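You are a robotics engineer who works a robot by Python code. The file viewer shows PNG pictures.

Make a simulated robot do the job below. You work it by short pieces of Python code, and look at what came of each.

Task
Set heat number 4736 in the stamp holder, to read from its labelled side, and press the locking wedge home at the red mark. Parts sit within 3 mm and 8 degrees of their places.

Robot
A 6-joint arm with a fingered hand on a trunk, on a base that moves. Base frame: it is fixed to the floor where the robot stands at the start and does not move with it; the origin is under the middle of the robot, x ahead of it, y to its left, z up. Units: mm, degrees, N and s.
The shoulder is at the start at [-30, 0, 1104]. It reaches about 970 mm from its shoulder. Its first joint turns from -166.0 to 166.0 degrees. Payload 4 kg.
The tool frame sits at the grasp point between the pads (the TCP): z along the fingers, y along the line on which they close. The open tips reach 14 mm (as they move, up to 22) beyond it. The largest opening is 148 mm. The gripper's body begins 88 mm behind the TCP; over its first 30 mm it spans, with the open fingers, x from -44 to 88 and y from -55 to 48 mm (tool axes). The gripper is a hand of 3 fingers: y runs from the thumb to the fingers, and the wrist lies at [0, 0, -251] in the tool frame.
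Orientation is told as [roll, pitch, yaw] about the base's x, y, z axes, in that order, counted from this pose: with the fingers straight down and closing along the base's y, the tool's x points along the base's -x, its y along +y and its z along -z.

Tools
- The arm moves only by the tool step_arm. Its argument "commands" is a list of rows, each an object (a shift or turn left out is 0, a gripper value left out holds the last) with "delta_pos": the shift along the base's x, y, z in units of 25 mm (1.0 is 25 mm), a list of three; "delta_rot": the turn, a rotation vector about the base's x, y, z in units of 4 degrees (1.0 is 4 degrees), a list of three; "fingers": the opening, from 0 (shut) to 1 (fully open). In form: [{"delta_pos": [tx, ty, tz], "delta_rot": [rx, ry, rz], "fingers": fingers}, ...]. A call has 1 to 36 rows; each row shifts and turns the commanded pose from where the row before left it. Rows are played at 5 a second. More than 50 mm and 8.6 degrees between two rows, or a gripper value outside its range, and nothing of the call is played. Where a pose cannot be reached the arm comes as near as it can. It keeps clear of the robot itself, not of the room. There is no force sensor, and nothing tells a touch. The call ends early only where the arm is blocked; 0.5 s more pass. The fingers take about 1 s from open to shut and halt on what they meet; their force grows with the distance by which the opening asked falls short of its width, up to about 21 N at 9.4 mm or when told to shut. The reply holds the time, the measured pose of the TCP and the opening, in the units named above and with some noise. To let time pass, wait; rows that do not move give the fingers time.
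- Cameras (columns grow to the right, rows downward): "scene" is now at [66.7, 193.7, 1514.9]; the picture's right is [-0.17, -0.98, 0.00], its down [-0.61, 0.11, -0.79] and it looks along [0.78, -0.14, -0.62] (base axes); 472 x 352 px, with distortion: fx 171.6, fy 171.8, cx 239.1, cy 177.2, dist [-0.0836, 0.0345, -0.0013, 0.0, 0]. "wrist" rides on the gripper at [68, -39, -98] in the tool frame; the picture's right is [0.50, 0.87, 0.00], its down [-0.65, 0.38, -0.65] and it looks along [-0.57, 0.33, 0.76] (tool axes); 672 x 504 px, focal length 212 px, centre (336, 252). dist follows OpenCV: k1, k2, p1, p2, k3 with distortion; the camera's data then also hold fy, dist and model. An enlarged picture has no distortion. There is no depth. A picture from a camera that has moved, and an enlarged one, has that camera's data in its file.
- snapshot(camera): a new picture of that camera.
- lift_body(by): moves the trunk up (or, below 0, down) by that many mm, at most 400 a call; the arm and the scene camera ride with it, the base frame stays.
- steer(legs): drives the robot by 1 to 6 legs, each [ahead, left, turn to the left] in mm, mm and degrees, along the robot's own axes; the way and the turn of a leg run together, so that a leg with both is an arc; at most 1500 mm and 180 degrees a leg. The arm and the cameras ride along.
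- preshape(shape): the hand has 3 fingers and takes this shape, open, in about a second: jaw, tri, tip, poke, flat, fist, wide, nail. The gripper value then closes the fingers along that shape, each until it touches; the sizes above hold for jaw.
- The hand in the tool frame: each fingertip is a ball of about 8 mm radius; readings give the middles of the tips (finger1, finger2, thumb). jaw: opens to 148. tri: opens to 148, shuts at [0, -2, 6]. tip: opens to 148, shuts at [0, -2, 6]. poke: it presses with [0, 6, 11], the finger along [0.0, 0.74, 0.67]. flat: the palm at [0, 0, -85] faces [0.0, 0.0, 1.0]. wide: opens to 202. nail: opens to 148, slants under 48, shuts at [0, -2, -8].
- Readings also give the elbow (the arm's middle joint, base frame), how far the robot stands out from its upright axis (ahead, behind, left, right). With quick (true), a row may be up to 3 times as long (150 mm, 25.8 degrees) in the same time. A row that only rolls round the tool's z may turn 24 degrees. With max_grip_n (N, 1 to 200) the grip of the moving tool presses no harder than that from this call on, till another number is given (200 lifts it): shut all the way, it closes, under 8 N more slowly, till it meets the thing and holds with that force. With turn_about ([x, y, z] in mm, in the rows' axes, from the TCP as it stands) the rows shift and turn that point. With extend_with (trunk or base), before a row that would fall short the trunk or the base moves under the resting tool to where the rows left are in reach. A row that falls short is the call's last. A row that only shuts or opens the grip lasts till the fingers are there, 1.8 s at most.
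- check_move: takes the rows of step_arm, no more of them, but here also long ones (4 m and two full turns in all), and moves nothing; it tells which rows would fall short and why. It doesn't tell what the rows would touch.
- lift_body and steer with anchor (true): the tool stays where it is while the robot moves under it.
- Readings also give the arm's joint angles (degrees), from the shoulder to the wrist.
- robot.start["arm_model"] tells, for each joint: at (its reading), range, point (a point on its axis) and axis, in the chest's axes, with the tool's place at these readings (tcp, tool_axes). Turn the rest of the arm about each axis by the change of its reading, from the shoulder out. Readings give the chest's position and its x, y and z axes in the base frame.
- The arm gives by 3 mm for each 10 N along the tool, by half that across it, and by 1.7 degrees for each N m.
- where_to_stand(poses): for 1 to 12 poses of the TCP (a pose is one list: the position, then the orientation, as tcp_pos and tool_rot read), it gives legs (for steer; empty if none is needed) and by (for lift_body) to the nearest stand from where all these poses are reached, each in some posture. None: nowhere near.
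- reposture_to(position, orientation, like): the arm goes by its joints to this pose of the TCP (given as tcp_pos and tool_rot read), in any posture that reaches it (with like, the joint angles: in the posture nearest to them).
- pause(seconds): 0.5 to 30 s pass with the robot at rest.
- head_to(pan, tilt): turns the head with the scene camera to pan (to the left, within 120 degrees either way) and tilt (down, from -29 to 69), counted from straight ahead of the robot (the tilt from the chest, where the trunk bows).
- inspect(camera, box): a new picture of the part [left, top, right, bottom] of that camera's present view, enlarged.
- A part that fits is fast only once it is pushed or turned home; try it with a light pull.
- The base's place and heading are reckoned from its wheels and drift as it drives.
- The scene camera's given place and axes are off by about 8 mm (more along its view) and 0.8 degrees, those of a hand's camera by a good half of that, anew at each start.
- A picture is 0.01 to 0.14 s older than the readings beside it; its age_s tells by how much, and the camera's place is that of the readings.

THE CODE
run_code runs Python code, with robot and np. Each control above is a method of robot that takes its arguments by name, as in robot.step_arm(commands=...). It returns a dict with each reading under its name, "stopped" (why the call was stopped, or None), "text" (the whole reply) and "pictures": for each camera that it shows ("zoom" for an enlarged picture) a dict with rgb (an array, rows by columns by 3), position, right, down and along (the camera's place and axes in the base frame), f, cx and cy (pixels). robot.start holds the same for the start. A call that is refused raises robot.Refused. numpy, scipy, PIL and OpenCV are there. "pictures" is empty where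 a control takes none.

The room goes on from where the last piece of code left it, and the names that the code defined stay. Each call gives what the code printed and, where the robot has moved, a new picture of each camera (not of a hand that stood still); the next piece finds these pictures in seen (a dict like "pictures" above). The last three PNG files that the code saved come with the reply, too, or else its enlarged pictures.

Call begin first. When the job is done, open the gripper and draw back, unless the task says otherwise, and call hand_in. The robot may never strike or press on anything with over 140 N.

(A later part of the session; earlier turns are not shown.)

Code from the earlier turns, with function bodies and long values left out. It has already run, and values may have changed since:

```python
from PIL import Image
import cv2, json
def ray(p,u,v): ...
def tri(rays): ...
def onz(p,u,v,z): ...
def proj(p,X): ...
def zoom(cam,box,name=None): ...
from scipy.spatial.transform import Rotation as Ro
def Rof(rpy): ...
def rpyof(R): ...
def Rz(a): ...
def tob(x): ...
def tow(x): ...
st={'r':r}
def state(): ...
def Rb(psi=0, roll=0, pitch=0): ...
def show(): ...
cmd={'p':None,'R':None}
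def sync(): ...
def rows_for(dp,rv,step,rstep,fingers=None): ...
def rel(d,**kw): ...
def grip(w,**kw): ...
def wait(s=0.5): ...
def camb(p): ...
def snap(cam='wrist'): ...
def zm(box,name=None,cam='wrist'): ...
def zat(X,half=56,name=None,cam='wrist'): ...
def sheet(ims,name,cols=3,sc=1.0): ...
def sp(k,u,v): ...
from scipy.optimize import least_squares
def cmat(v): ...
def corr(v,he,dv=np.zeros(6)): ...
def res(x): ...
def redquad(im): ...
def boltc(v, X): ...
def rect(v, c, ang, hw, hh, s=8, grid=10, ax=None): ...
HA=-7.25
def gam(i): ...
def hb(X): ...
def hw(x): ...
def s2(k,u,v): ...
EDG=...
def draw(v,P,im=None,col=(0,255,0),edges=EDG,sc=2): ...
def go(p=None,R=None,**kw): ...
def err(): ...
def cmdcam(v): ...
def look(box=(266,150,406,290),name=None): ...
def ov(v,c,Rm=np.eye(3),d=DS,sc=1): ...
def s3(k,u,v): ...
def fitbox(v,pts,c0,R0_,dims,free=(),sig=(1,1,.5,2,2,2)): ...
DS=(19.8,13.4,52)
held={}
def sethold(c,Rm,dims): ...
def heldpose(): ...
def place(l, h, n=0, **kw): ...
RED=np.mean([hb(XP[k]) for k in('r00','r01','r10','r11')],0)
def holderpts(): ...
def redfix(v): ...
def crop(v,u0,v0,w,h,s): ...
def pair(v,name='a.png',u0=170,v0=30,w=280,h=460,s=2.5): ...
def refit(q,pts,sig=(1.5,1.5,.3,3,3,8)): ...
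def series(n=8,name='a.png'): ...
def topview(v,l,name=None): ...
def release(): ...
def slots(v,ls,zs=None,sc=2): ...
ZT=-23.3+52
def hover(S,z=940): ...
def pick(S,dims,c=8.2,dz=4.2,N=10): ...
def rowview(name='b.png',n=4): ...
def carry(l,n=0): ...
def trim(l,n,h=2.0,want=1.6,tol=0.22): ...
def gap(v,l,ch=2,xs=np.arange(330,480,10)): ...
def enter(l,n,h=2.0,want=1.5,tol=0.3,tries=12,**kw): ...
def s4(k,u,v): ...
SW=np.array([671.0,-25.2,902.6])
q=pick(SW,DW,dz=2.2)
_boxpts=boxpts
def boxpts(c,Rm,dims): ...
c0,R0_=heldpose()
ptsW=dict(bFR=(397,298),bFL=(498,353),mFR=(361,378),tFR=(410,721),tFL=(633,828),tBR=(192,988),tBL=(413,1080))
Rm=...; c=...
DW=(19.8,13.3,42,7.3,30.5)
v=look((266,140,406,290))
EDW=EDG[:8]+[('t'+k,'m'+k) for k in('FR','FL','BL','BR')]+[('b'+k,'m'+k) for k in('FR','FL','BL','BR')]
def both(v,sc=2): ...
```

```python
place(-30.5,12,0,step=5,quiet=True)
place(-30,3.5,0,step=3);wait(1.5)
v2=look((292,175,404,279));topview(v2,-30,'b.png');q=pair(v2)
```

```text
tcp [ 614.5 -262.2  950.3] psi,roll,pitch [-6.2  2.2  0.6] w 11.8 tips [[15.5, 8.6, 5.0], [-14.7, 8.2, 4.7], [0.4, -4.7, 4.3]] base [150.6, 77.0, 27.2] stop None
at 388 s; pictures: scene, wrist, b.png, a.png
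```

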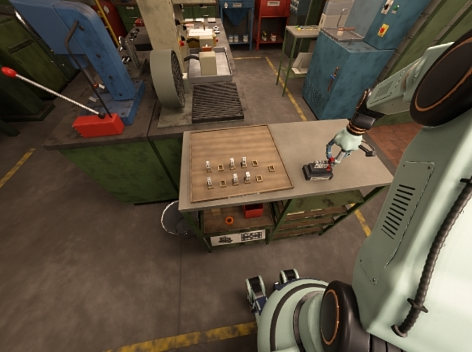

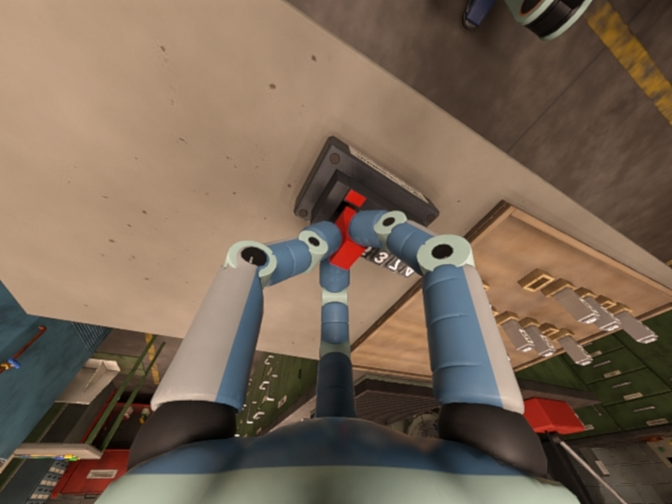

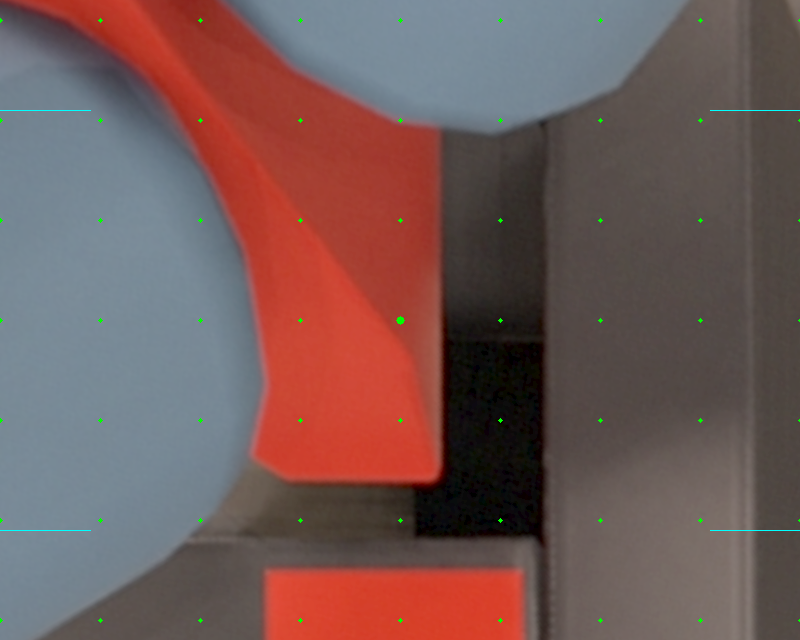

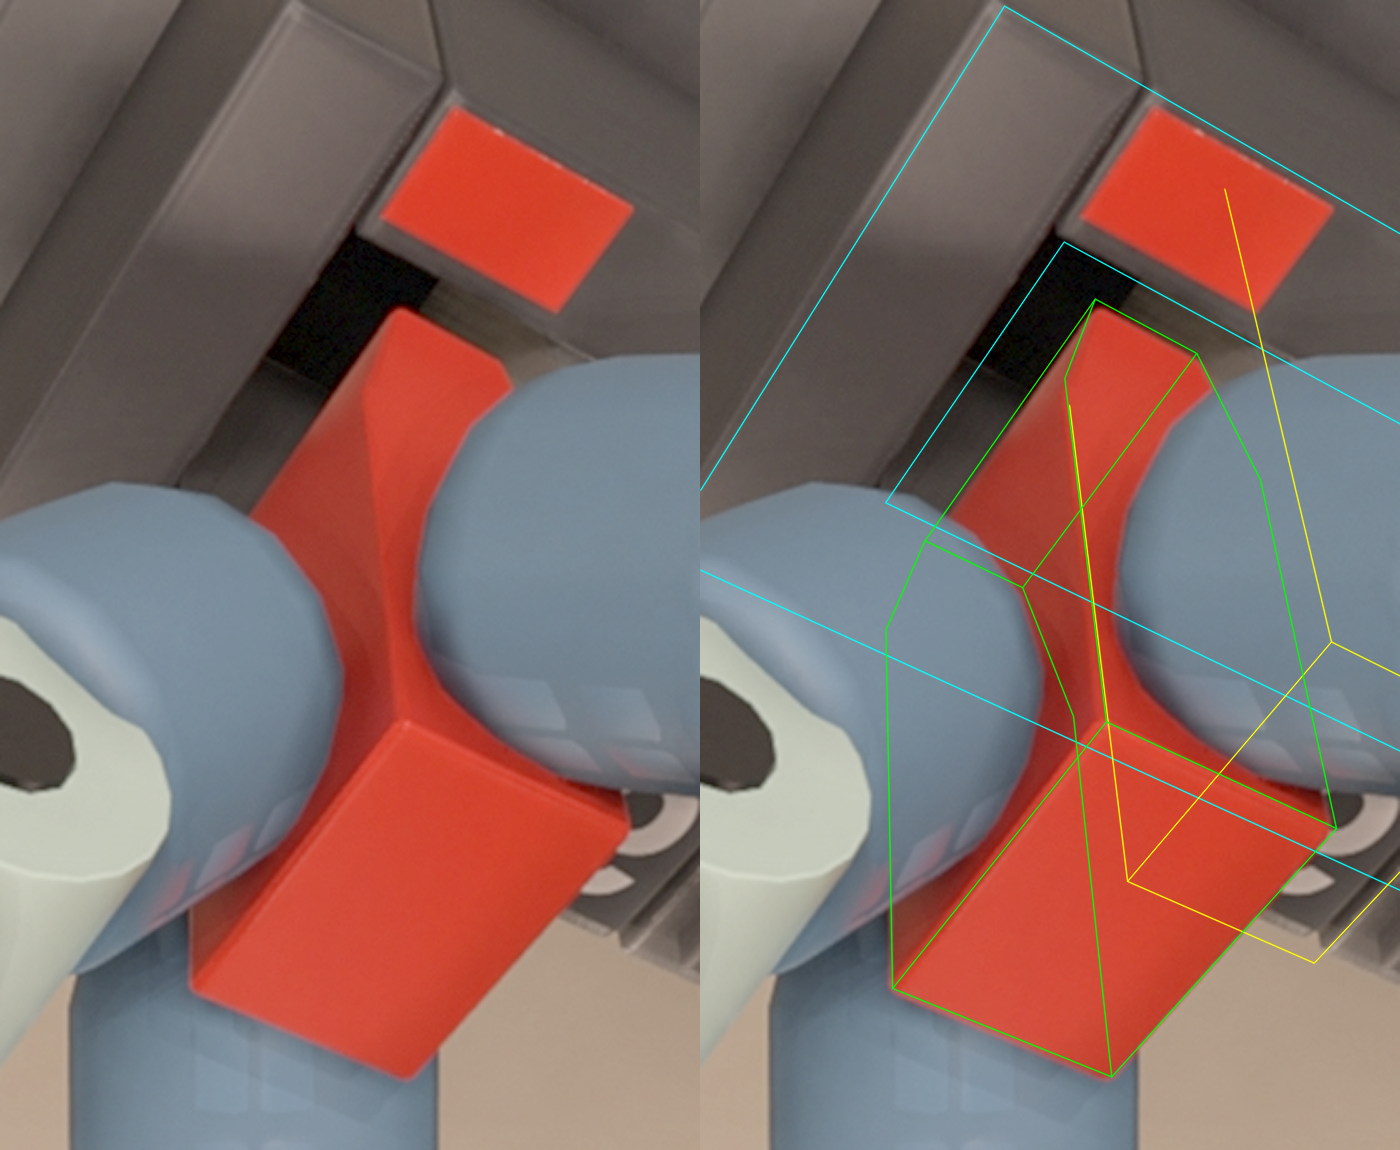

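```python
print(err().round(1))
def gapw(v,l):
    im=rect(v,hw([0,l,0]),HA,20,16,20,0).astype(float)
    red=im[...,0]-im[...,1]
    cols=[x for x in range(250,520) if red[455,x]>60];x0,x1=min(cols)+40,max(cols)-15
    xs=np.arange(x0,x1,6);e1=[]
    for x in xs:
        d=np.gradient(cv2.GaussianBlur(red[:,x-3:x+4].mean(1)[:,None],(1,0),1,sigmaY=2)[:,0]);e1.append(440+np.argmin(d[440:550]))
    f1=np.polyfit(xs-xs.mean(),e1,1)
    p=cv2.GaussianBlur(im[:,x1+30:x1+70,2].mean(1)[:,None],(1,0),1,sigmaY=2)[:,0];b=490+np.argmax(np.gradient(p)[490:560])
    g=(b-f1[1])/20;tw=-np.degrees(np.arctan(f1[0]))
    print('gap %.2f twist %.1f lip %.2f'%(g,tw,16-b/20));return g,tw
gapw(v2,-30)
place(-29.6,1.2,0,step=1.5);wait(1);print(err().round(1))
v2=look((292,175,404,279));gapw(v2,-30);topview(v2,-30,'b.png')
```

```text
[ 0.6  2.   3.5 -0.2  0.4  0. ]
gap 2.90 twist -1.3 lip -10.95
tcp [ 613.6 -262.8  946.5] psi,roll,pitch [-6.2  2.2  0.6] w 11.8 tips [[15.5, 8.6, 5.0], [-14.7, 8.2, 4.7], [0.4, -4.7, 4.3]] base [150.6, 77.0, 27.2] stop None
[-0.2  1.   2.1 -0.2  0.4  0. ]
gap 1.95 twist -1.4 lip -11.00
at 390 s; pictures: scene, wrist, b.png
```

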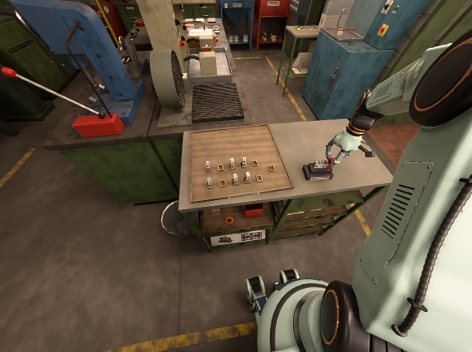

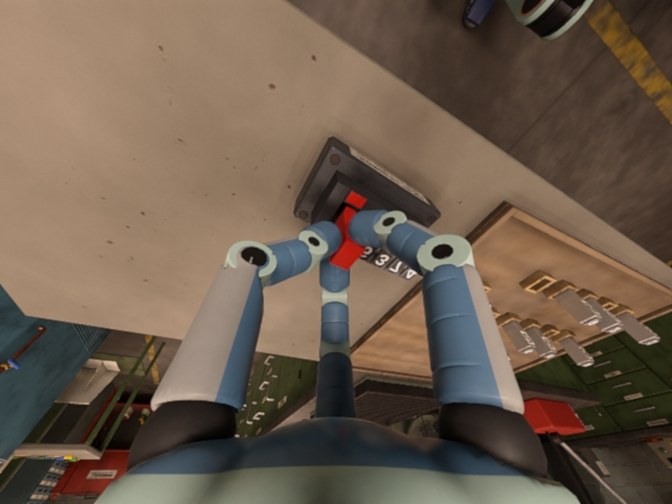

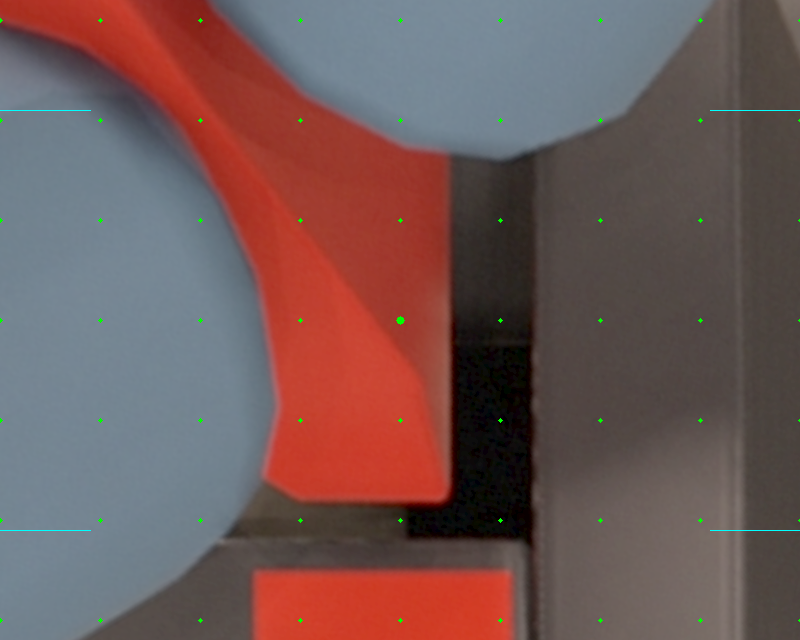

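```python
place(-29.2,-4.5,0,step=2);wait(0.6);print(err().round(1))
v2=look((292,175,404,279));topview(v2,-30,'b.png');q=pair(v2)
```

```text
tcp [ 613.1 -263.   940.4] psi,roll,pitch [-6.2  2.4  0.5] w 11.8 tips [[15.5, 8.6, 5.0], [-14.7, 8.2, 4.7], [0.4, -4.7, 4.3]] base [150.6, 77.0, 27.2] stop None
[-0.6  0.5  1.7 -0.   0.3  0. ]
at 392 s; pictures: scene, wrist, b.png, a.png
```

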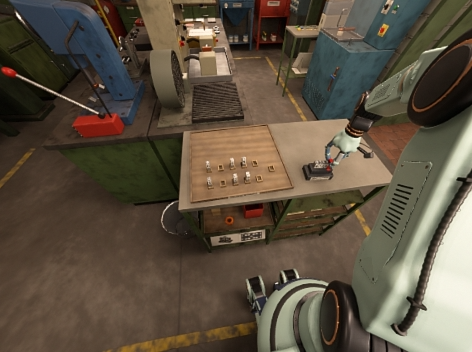

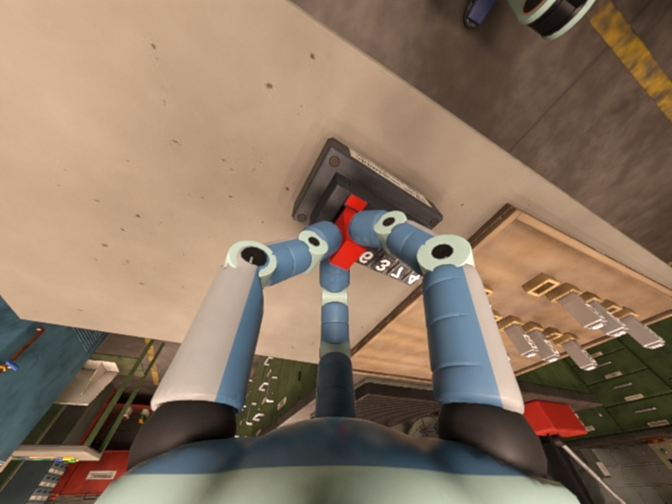

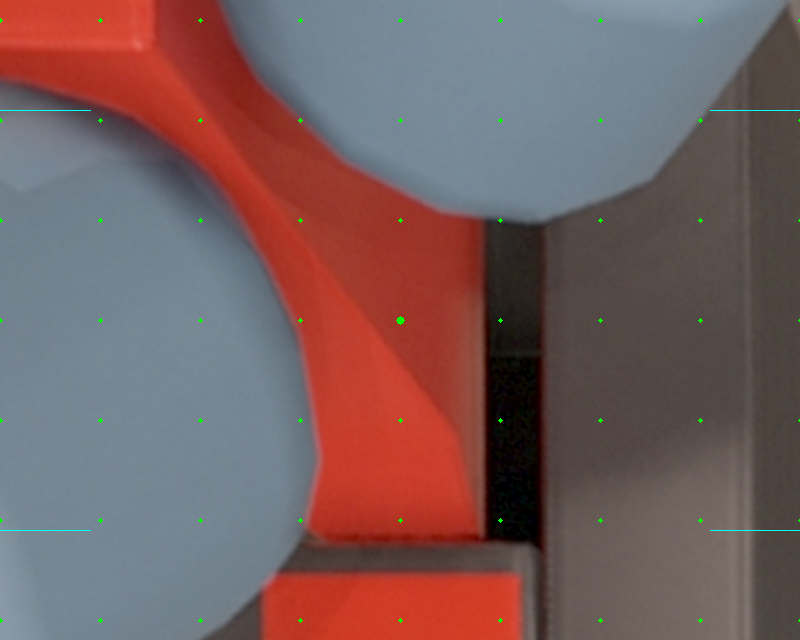

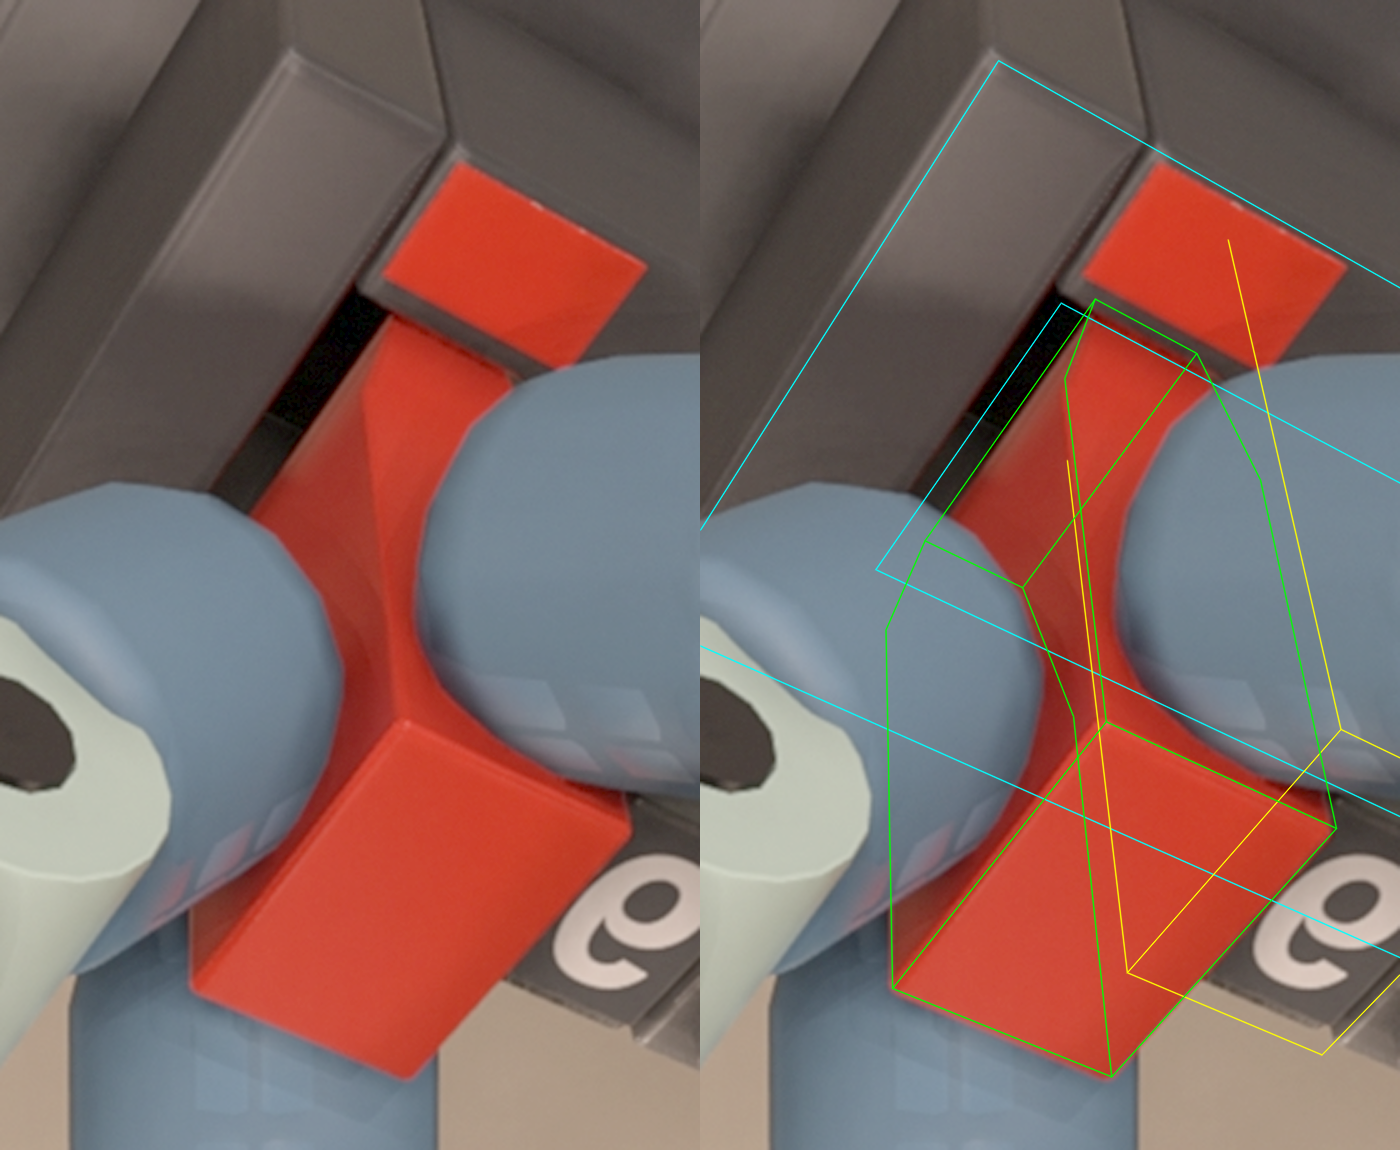

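```python
ims=[]
for h in (-9,-13,-16,-19):
    place(-29.2,h,-0.1,step=2);wait(0.5);e=err();print(h,e.round(1))
    v2=look((292,175,404,279));qq=crop(v2,170,30,330,470,1.2);qq['rgb']=gam(qq['rgb']);ims.append(both(qq,1))
    if e[2]>3.8: break
sheet(ims,'a.png',4)
```

```text
tcp [ 614.2 -262.   935. ] psi,roll,pitch [-6.2  2.4  0.4] w 11.8 tips [[15.5, 8.6, 5.0], [-14.7, 8.2, 4.7], [0.4, -4.7, 4.3]] base [150.6, 77.0, 27.2] stop None
-9 [ 0.4  1.5  0.8 -0.   0.3  0. ]
tcp [ 613.8 -263.5  932.1] psi,roll,pitch [-6.3  2.4  0.6] w 11.7 tips [[15.5, 8.6, 5.0], [-14.7, 8.2, 4.7], [-0.2, -6.3, 4.8]] base [150.6, 77.0, 27.2] stop None
-13 [-0.  -0.   2.  -0.2  0.3  0. ]
tcp [ 614.  -261.8  928.9] psi,roll,pitch [-6.2  2.5  0.5] w 11.7 tips [[15.5, 8.6, 5.0], [-15.0, 7.7, 4.4], [-0.2, -6.3, 4.8]] base [150.6, 77.0, 27.2] stop None
-16 [ 0.3  1.6  1.7 -0.   0.3  0.1]
tcp [ 613.5 -261.6  927.3] psi,roll,pitch [-6.3  2.3  0.6] w 11.7 tips [[15.5, 8.6, 5.0], [-15.0, 7.7, 4.4], [-0.2, -6.3, 4.8]] base [150.6, 77.0, 27.2] stop None
-19 [-0.2  1.8  3.1 -0.1  0.3  0. ]
at 397 s; pictures: scene, wrist, a.png
```

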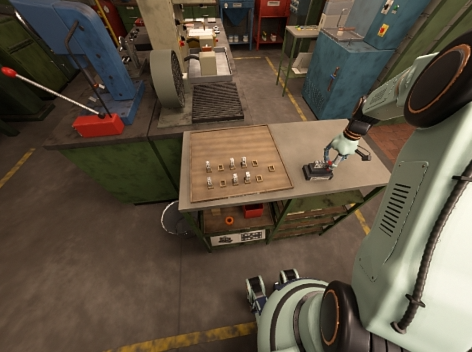

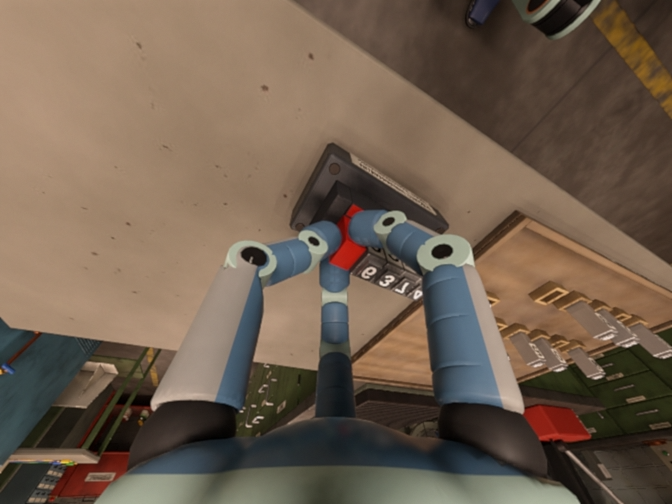

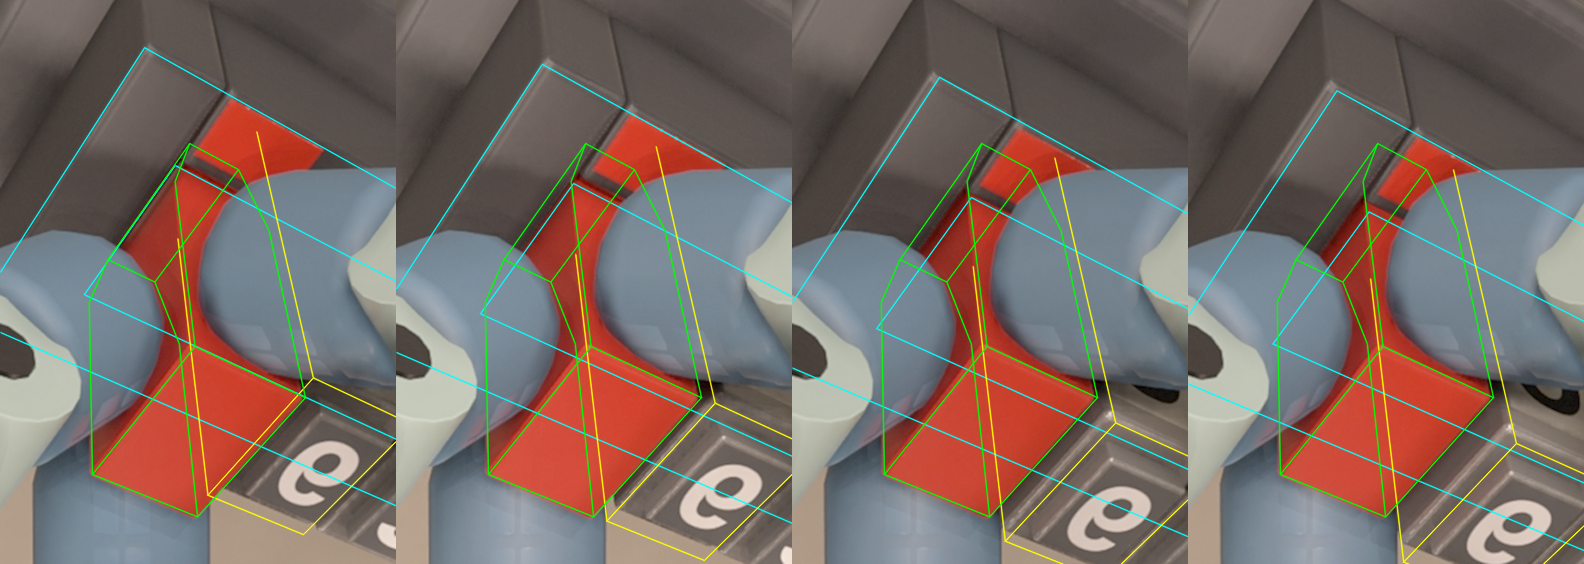

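```python
place(-29.2,-21,-0.1,step=2);wait(0.5);print(err().round(1))
va=look((292,175,404,279))
release()
vb=look((292,175,404,279))
ims=[]
for x in (va,vb):
    qq=crop(x,170,30,330,470,2);qq['rgb']=gam(qq['rgb']);ims.append(both(qq,1))
sheet(ims,'b.png',2)
rel([0,0,35],step=8);wait(0.8)
v=look((276,150,426,290));Image.fromarray(cv2.resize(gam(v['rgb']),None,fx=2,fy=2,interpolation=cv2.INTER_CUBIC)).save('a.png')
```

```text
tcp [ 614.4 -261.8  924.1] psi,roll,pitch [-6.2  2.3  0.5] w 11.9 tips [[14.4, 6.6, 4.7], [-15.0, 7.7, 4.4], [-0.2, -6.3, 4.8]] base [150.6, 77.0, 27.2] stop None
[ 0.8  1.6  1.8 -0.1  0.3  0. ]
tcp [ 614.4 -261.8  924.3] psi,roll,pitch [-6.2  2.4  0.4] w 39.4 tips [[24.1, 13.9, 5.7], [-22.9, 13.6, 5.7], [0.3, -27.6, 6.7]] base [150.6, 77.0, 27.2] stop None
tcp [ 613.  -261.7  958.7] psi,roll,pitch [-6.2  2.3  0.5] w 39.4 tips [[24.1, 13.9, 5.7], [-22.9, 13.6, 5.7], [0.3, -27.6, 6.7]] base [150.6, 77.0, 27.2] stop None
at 403 s; pictures: scene, wrist, b.png, a.png
```

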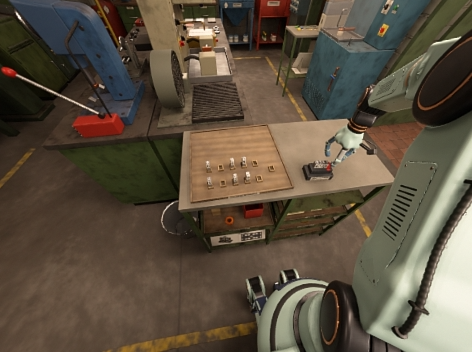

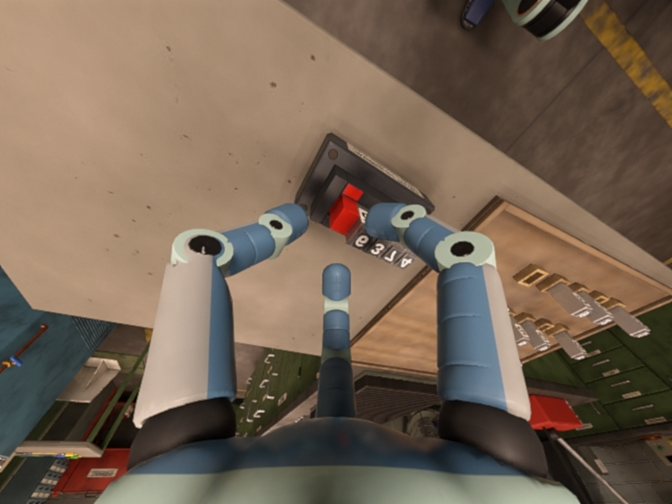

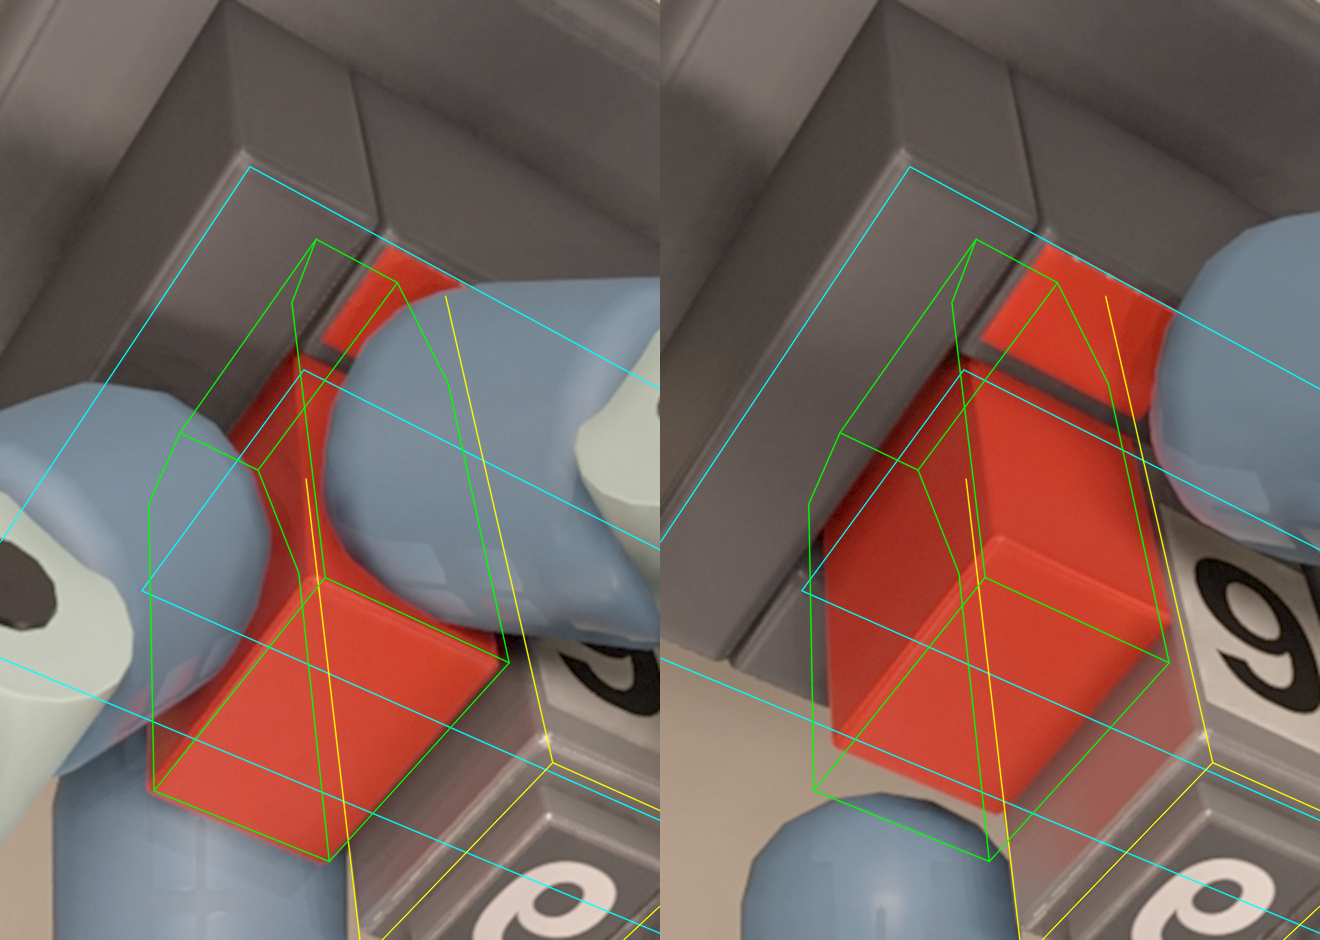

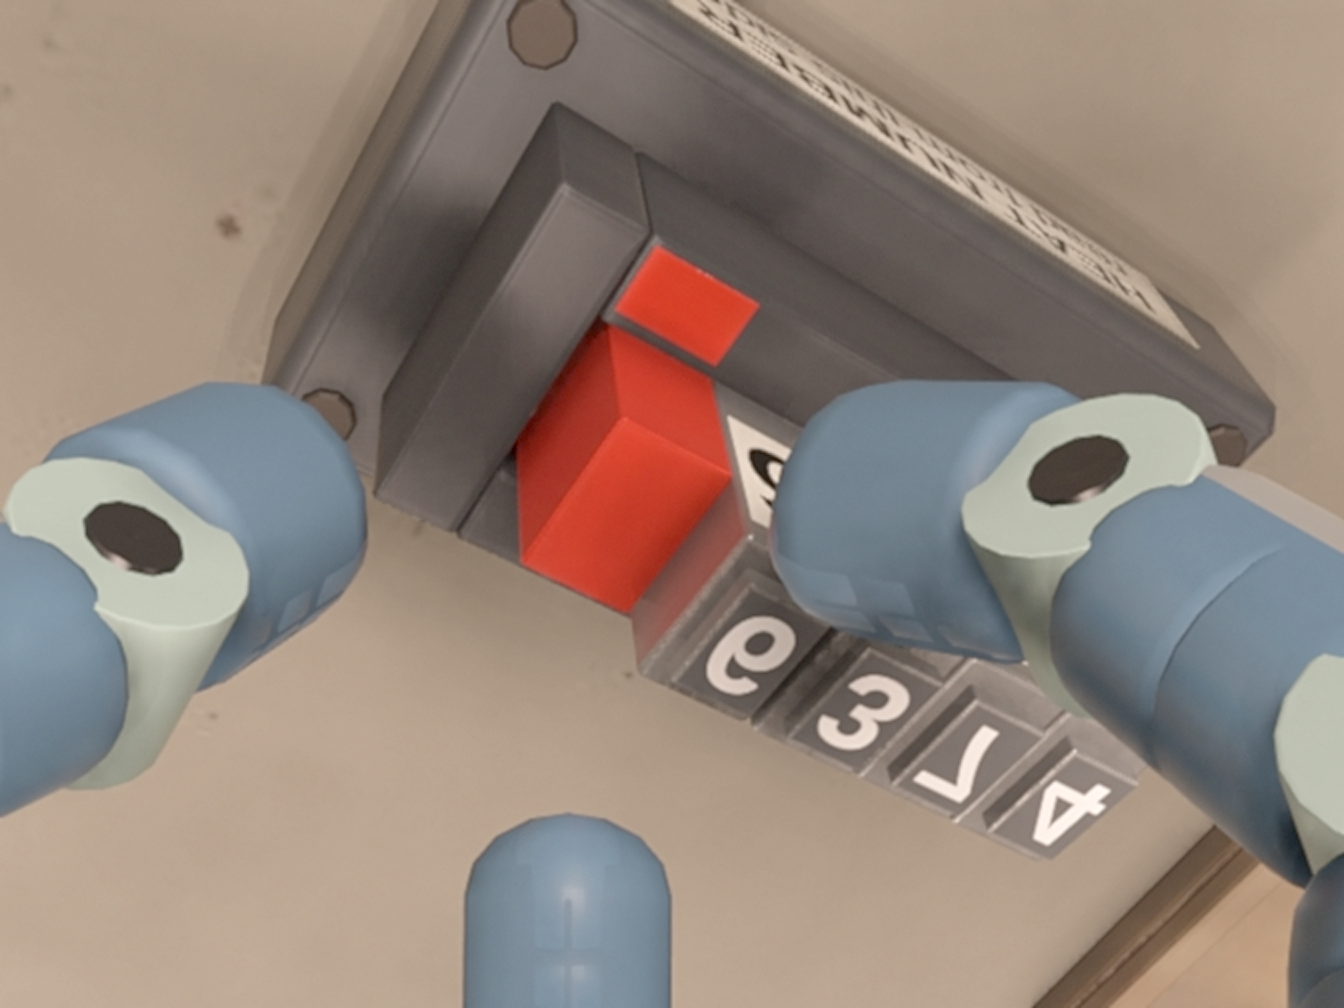

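```python
def wviews(name='a.png'):
    out=[]
    go([cmd['p'][0],cmd['p'][1],max(cmd['p'][2],975)],step=10,quiet=True)
    X=hw([0,-22,10])
    for psi,dn,dl in [(-70,0,0),(-10,0,0),(40,0,0)]:
        go([X[0]+dn,X[1]+dl,975],Rb(psi),rstep=8,fingers=0.6,quiet=True);wait(0.8)
        out.append(cmdcam(zat(X,56)))
    sheet([gam(x['rgb']) for x in out],name,2,1.2);return out
w0=wviews()
```

```text
at 412 s; pictures: scene, wrist, a.png
```

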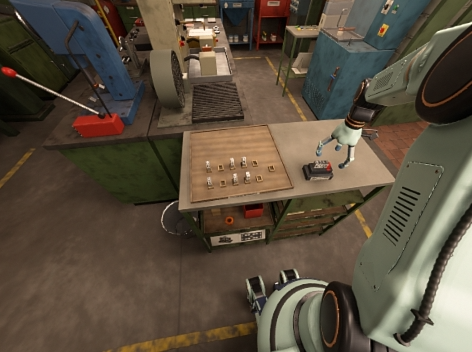

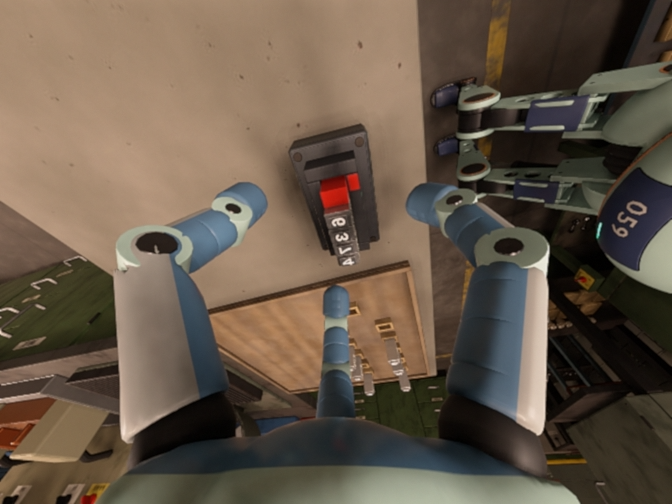

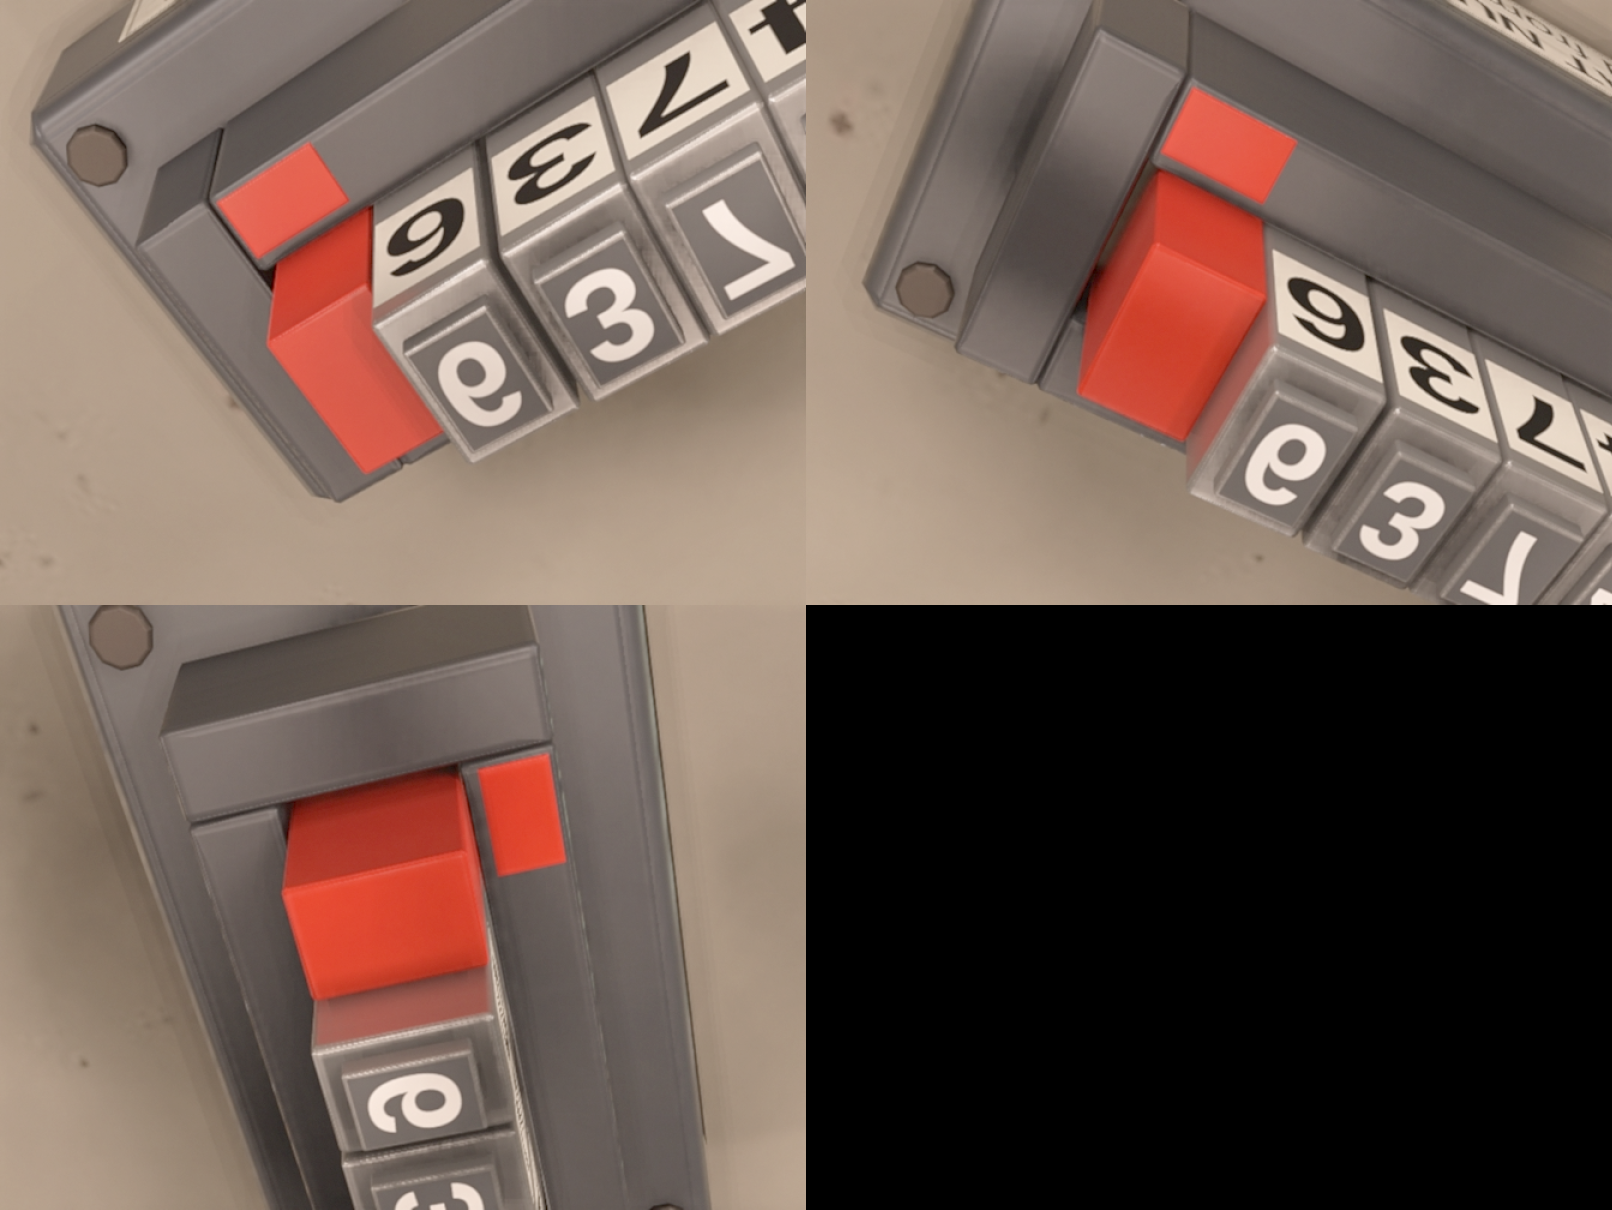

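```python
def measure(vs,pk):
    # pk: name -> list of sheet pixels per view (None if unseen); red mark corners register the views
    ob=[(k,n,(p[0]-(k%2)*806+.5)/1.2,(p[1]-(k//2)*605+.5)/1.2) for n,ps in pk.items() for k,p in enumerate(ps) if p]
    nm=list(pk);X0=[tri([ray(vs[o[0]],o[2],o[3]) for o in ob if o[1]==n])[0] for n in nm]
    def f(x):
        V=[corr(v,np.zeros(6),np.r_[x[3*i:3*i+3],0,0,0]) for i,v in enumerate(vs)]
        X=dict(zip(nm,x[9:].reshape(-1,3)))
        return np.concatenate([proj(V[k],X[n])-[u,w] for k,n,u,w in ob]+[x[:9]/0.6])
    s=least_squares(f,np.r_[np.zeros(9),np.ravel(X0)]);X=dict(zip(nm,s.x[9:].reshape(-1,3)))
    off=np.mean([hb(X[k]) for k in nm if k[0]=='r'],0)-RED
    print('offset',off.round(2),'rms',np.sqrt(np.mean(s.fun**2)).round(2))
    for n in nm: print(n,(hb(X[n])-off).round(2))
    return off
pk=dict(rFR=[(218,204),(1196,86),(548,755)],rFL=[(311,143),(1297,143),(566,861)],rBR=[(257,259),(1162,148),(479,768)],rBL=[(349,199),(1262,205),(500,876)],
 wFR=[(268,342),(1158,243),(466,852)],wFL=[(367,284),(1265,294),(488,964)],wBR=[(364,474),(1079,393),(283,890)],wBL=[None,(1184,442),(314,1000)],
 sFR=[(374,323),(1276,350),(490,1016)],sBR=[(473,463),(1188,491),(313,1048)])
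off=measure(w0,pk)
go([cmd['p'][0],cmd['p'][1],1010],Rb(HA),rstep=8)
st['r']=robot.preshape(shape='poke');show();print(st['r']['text'])
s=zat(cmd['p']+[0,0,20],45,'b.png',cam='scene')
```

```text
offset [ 0.04 -0.24 -1.73] rms 0.76
rFR [-20.33 -35.19   0.32]
rFL [-20.24 -22.36   0.19]
rBR [-12.55 -35.43   0.22]
rBL [-12.46 -22.37   0.34]
wFR [-10.07 -33.98  18.45]
wFL [-10.07 -21.19  18.54]
wBR [  9.41 -34.27  18.88]
wBL [  9.55 -21.06  18.9 ]
sFR [ -9.65 -20.07  28.35]
sBR [  9.64 -20.27  28.17]
tcp [ 616.6 -247.6 1012.2] psi,roll,pitch [-7.2  0.2 -0.2] w 89.0 tips [[45.2, 26.1, 6.0], [-45.0, 26.3, 6.2], [0.7, -52.9, 5.9]] base [150.6, 77.0, 27.2] stop None
tcp [ 616.7 -247.6 1011.9] psi,roll,pitch [-7.1  0.1 -0. ] w 0.0 tips [[15.2, 9.4, -30.7], [-14.9, 8.0, -30.6], [0.1, 3.5, 5.0]] base [150.6, 77.0, 27.2] stop None
clock: 414.8
tcp_pos: [662.3, 54.8, 1011.9]
tool_rot: [0.1, 0.0, 19.5]
grip_width: 0.0
shape: poke
fingertips: [[15.2, 9.4, -30.7], [-14.9, 8.0, -30.6], [0.1, 3.5, 5.0]]
joint angles: [29.9, 22.6, 0.0, 91.0, 5.2, 59.1, -114.6]
elbow: [342.3, 75.3, 1408.8]
trunk travel left (down, up): [-255.0, 62.0]
robot x, y, heading: [150.6, 77.0, 27.2]
stands out: [519.0, 290.0, 345.0, 310.0]
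chest position: [98.5, 51.9, 1108.5]
chest axes: [[0.8793, 0.4519, -0.1504], [-0.457, 0.8894, 0.0], [0.1338, 0.0687, 0.9886]]
head pan, tilt: [-9.9, 55.1]
at 415 s; pictures: scene, wrist, b.png
```

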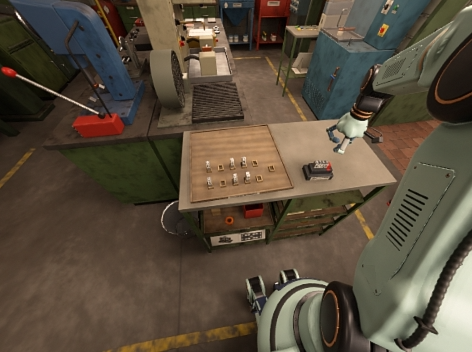

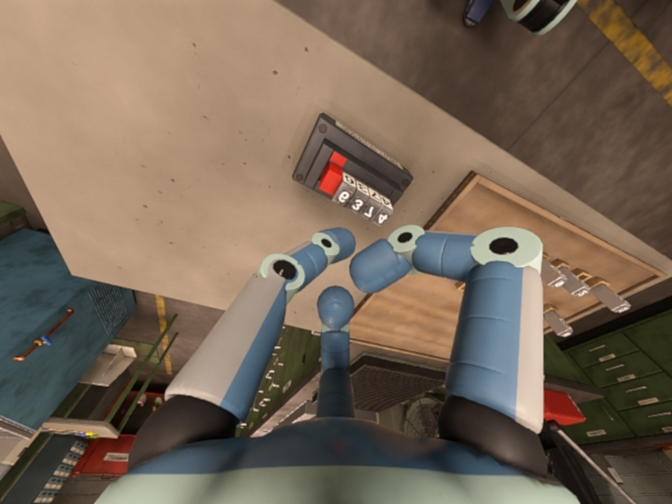

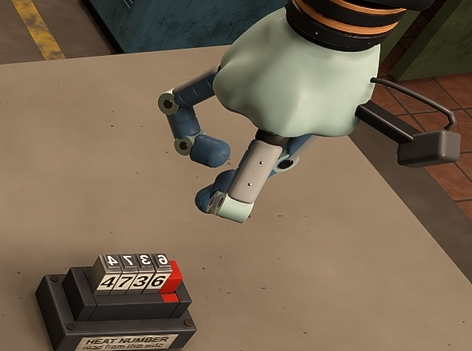

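```python
HC=hw(off)
TIP=np.array([0,3.5,5.0])
for psi in(-97,-187,-277): go([617,-250,1010],Rb(psi),rstep=8,quiet=True)
RP=Rb(HA-270)@Ro.from_euler('x',18,degrees=True).as_matrix()
print('thumb dir',RP@np.array([0,.74,.67]))
def poke(n,l,h,**kw):
    # h: height of the ball's underside above the holder's top
    return go(hw([n,l,h+8])-RP@TIP,RP,**kw)
poke(0,-30.5,70,step=15,rstep=5)
print(st['r']['text'])
```

```text
thumb dir [-0.493  0.063 -0.866]
tcp [ 617.5 -257.7  990.3] psi,roll,pitch [ 83.2  -2.3 -17.9] w 0.0 tips [[16.1, 9.7, -31.5], [-15.8, 10.0, -31.8], [0.0, 0.1, 6.1]] base [150.6, 77.0, 27.2] stop None
clock: 424.2
tcp_pos: [667.5, 46.1, 990.3]
tool_rot: [-18.0, 0.1, 109.4]
grip_width: 0.0
shape: poke
fingertips: [[16.1, 9.7, -31.5], [-15.8, 10.0, -31.8], [0.0, 0.1, 6.1]]
joint angles: [34.2, 16.9, 0.0, 107.6, 22.4, 34.0, 137.5]
elbow: [312.5, 70.6, 1431.6]
joints allow a turn about the tool's z of: [30.0, -310.0]
trunk travel left (down, up): [-255.0, 62.0]
robot x, y, heading: [150.6, 77.0, 27.2]
stands out: [474.0, 290.0, 345.0, 358.0]
chest position: [98.5, 51.9, 1108.5]
chest axes: [[0.8793, 0.4519, -0.1504], [-0.4571, 0.8894, 0.0], [0.1338, 0.0687, 0.9886]]
head pan, tilt: [-9.9, 55.1]
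at 424 s; pictures: scene, wrist
```

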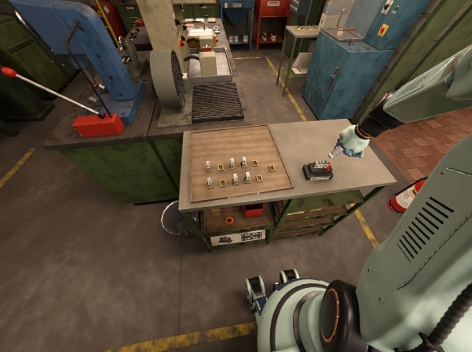

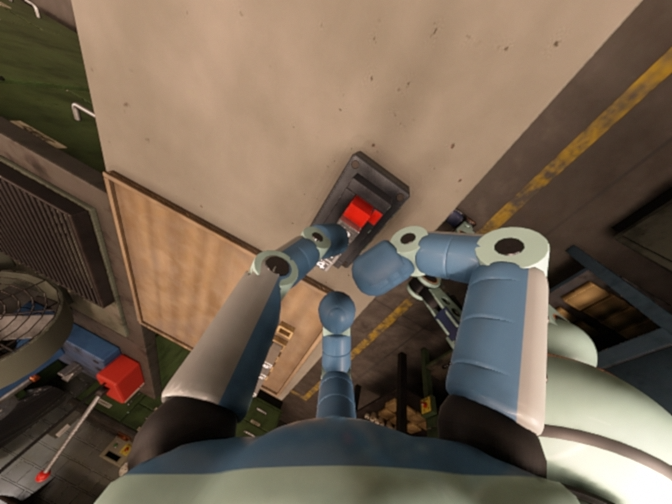

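```python
TIP=np.array([0,0.5,6.0])
poke(0,-30.5,36,step=8);wait(0.8)
def pview(name='a.png'):
    v=look((290,175,402,287))
    im=draw(v,holderpts(),col=(0,255,255),edges=EDG[:8],sc=1.3)
    draw(v,boxpts(hw([0,-13.6,28.3]),Rz(HA),DS),im,col=(255,255,0),edges=EDG[:4],sc=1.3)
    draw(v,boxpts(hw([-0.3,-27.6,18.7]),Rz(HA),DS),im,col=(0,255,0),edges=EDG[:4],sc=1.3)
    t=cmd['p']+cmd['R']@TIP;u=proj(v,t)*1.3;rr=8*v['f']*1.3/np.linalg.norm(t-v['position'])
    cv2.circle(im,(int(u[0]),int(u[1])),int(rr),(255,0,255),1)
    s=zat(hw([0,-25,25]),20,cam='scene')
    sheet([im,cv2.resize(s['rgb'],None,fx=1.5,fy=1.5,interpolation=cv2.INTER_CUBIC)],name,2);return v
v=pview()
```

```text
tcp [ 614.2 -255.9  953.8] psi,roll,pitch [ 83.3  -2.3 -17.8] w 0.0 tips [[16.1, 9.7, -31.5], [-15.8, 10.0, -31.8], [0.0, 0.1, 6.1]] base [150.6, 77.0, 27.2] stop None
at 426 s; pictures: scene, wrist, a.png
```

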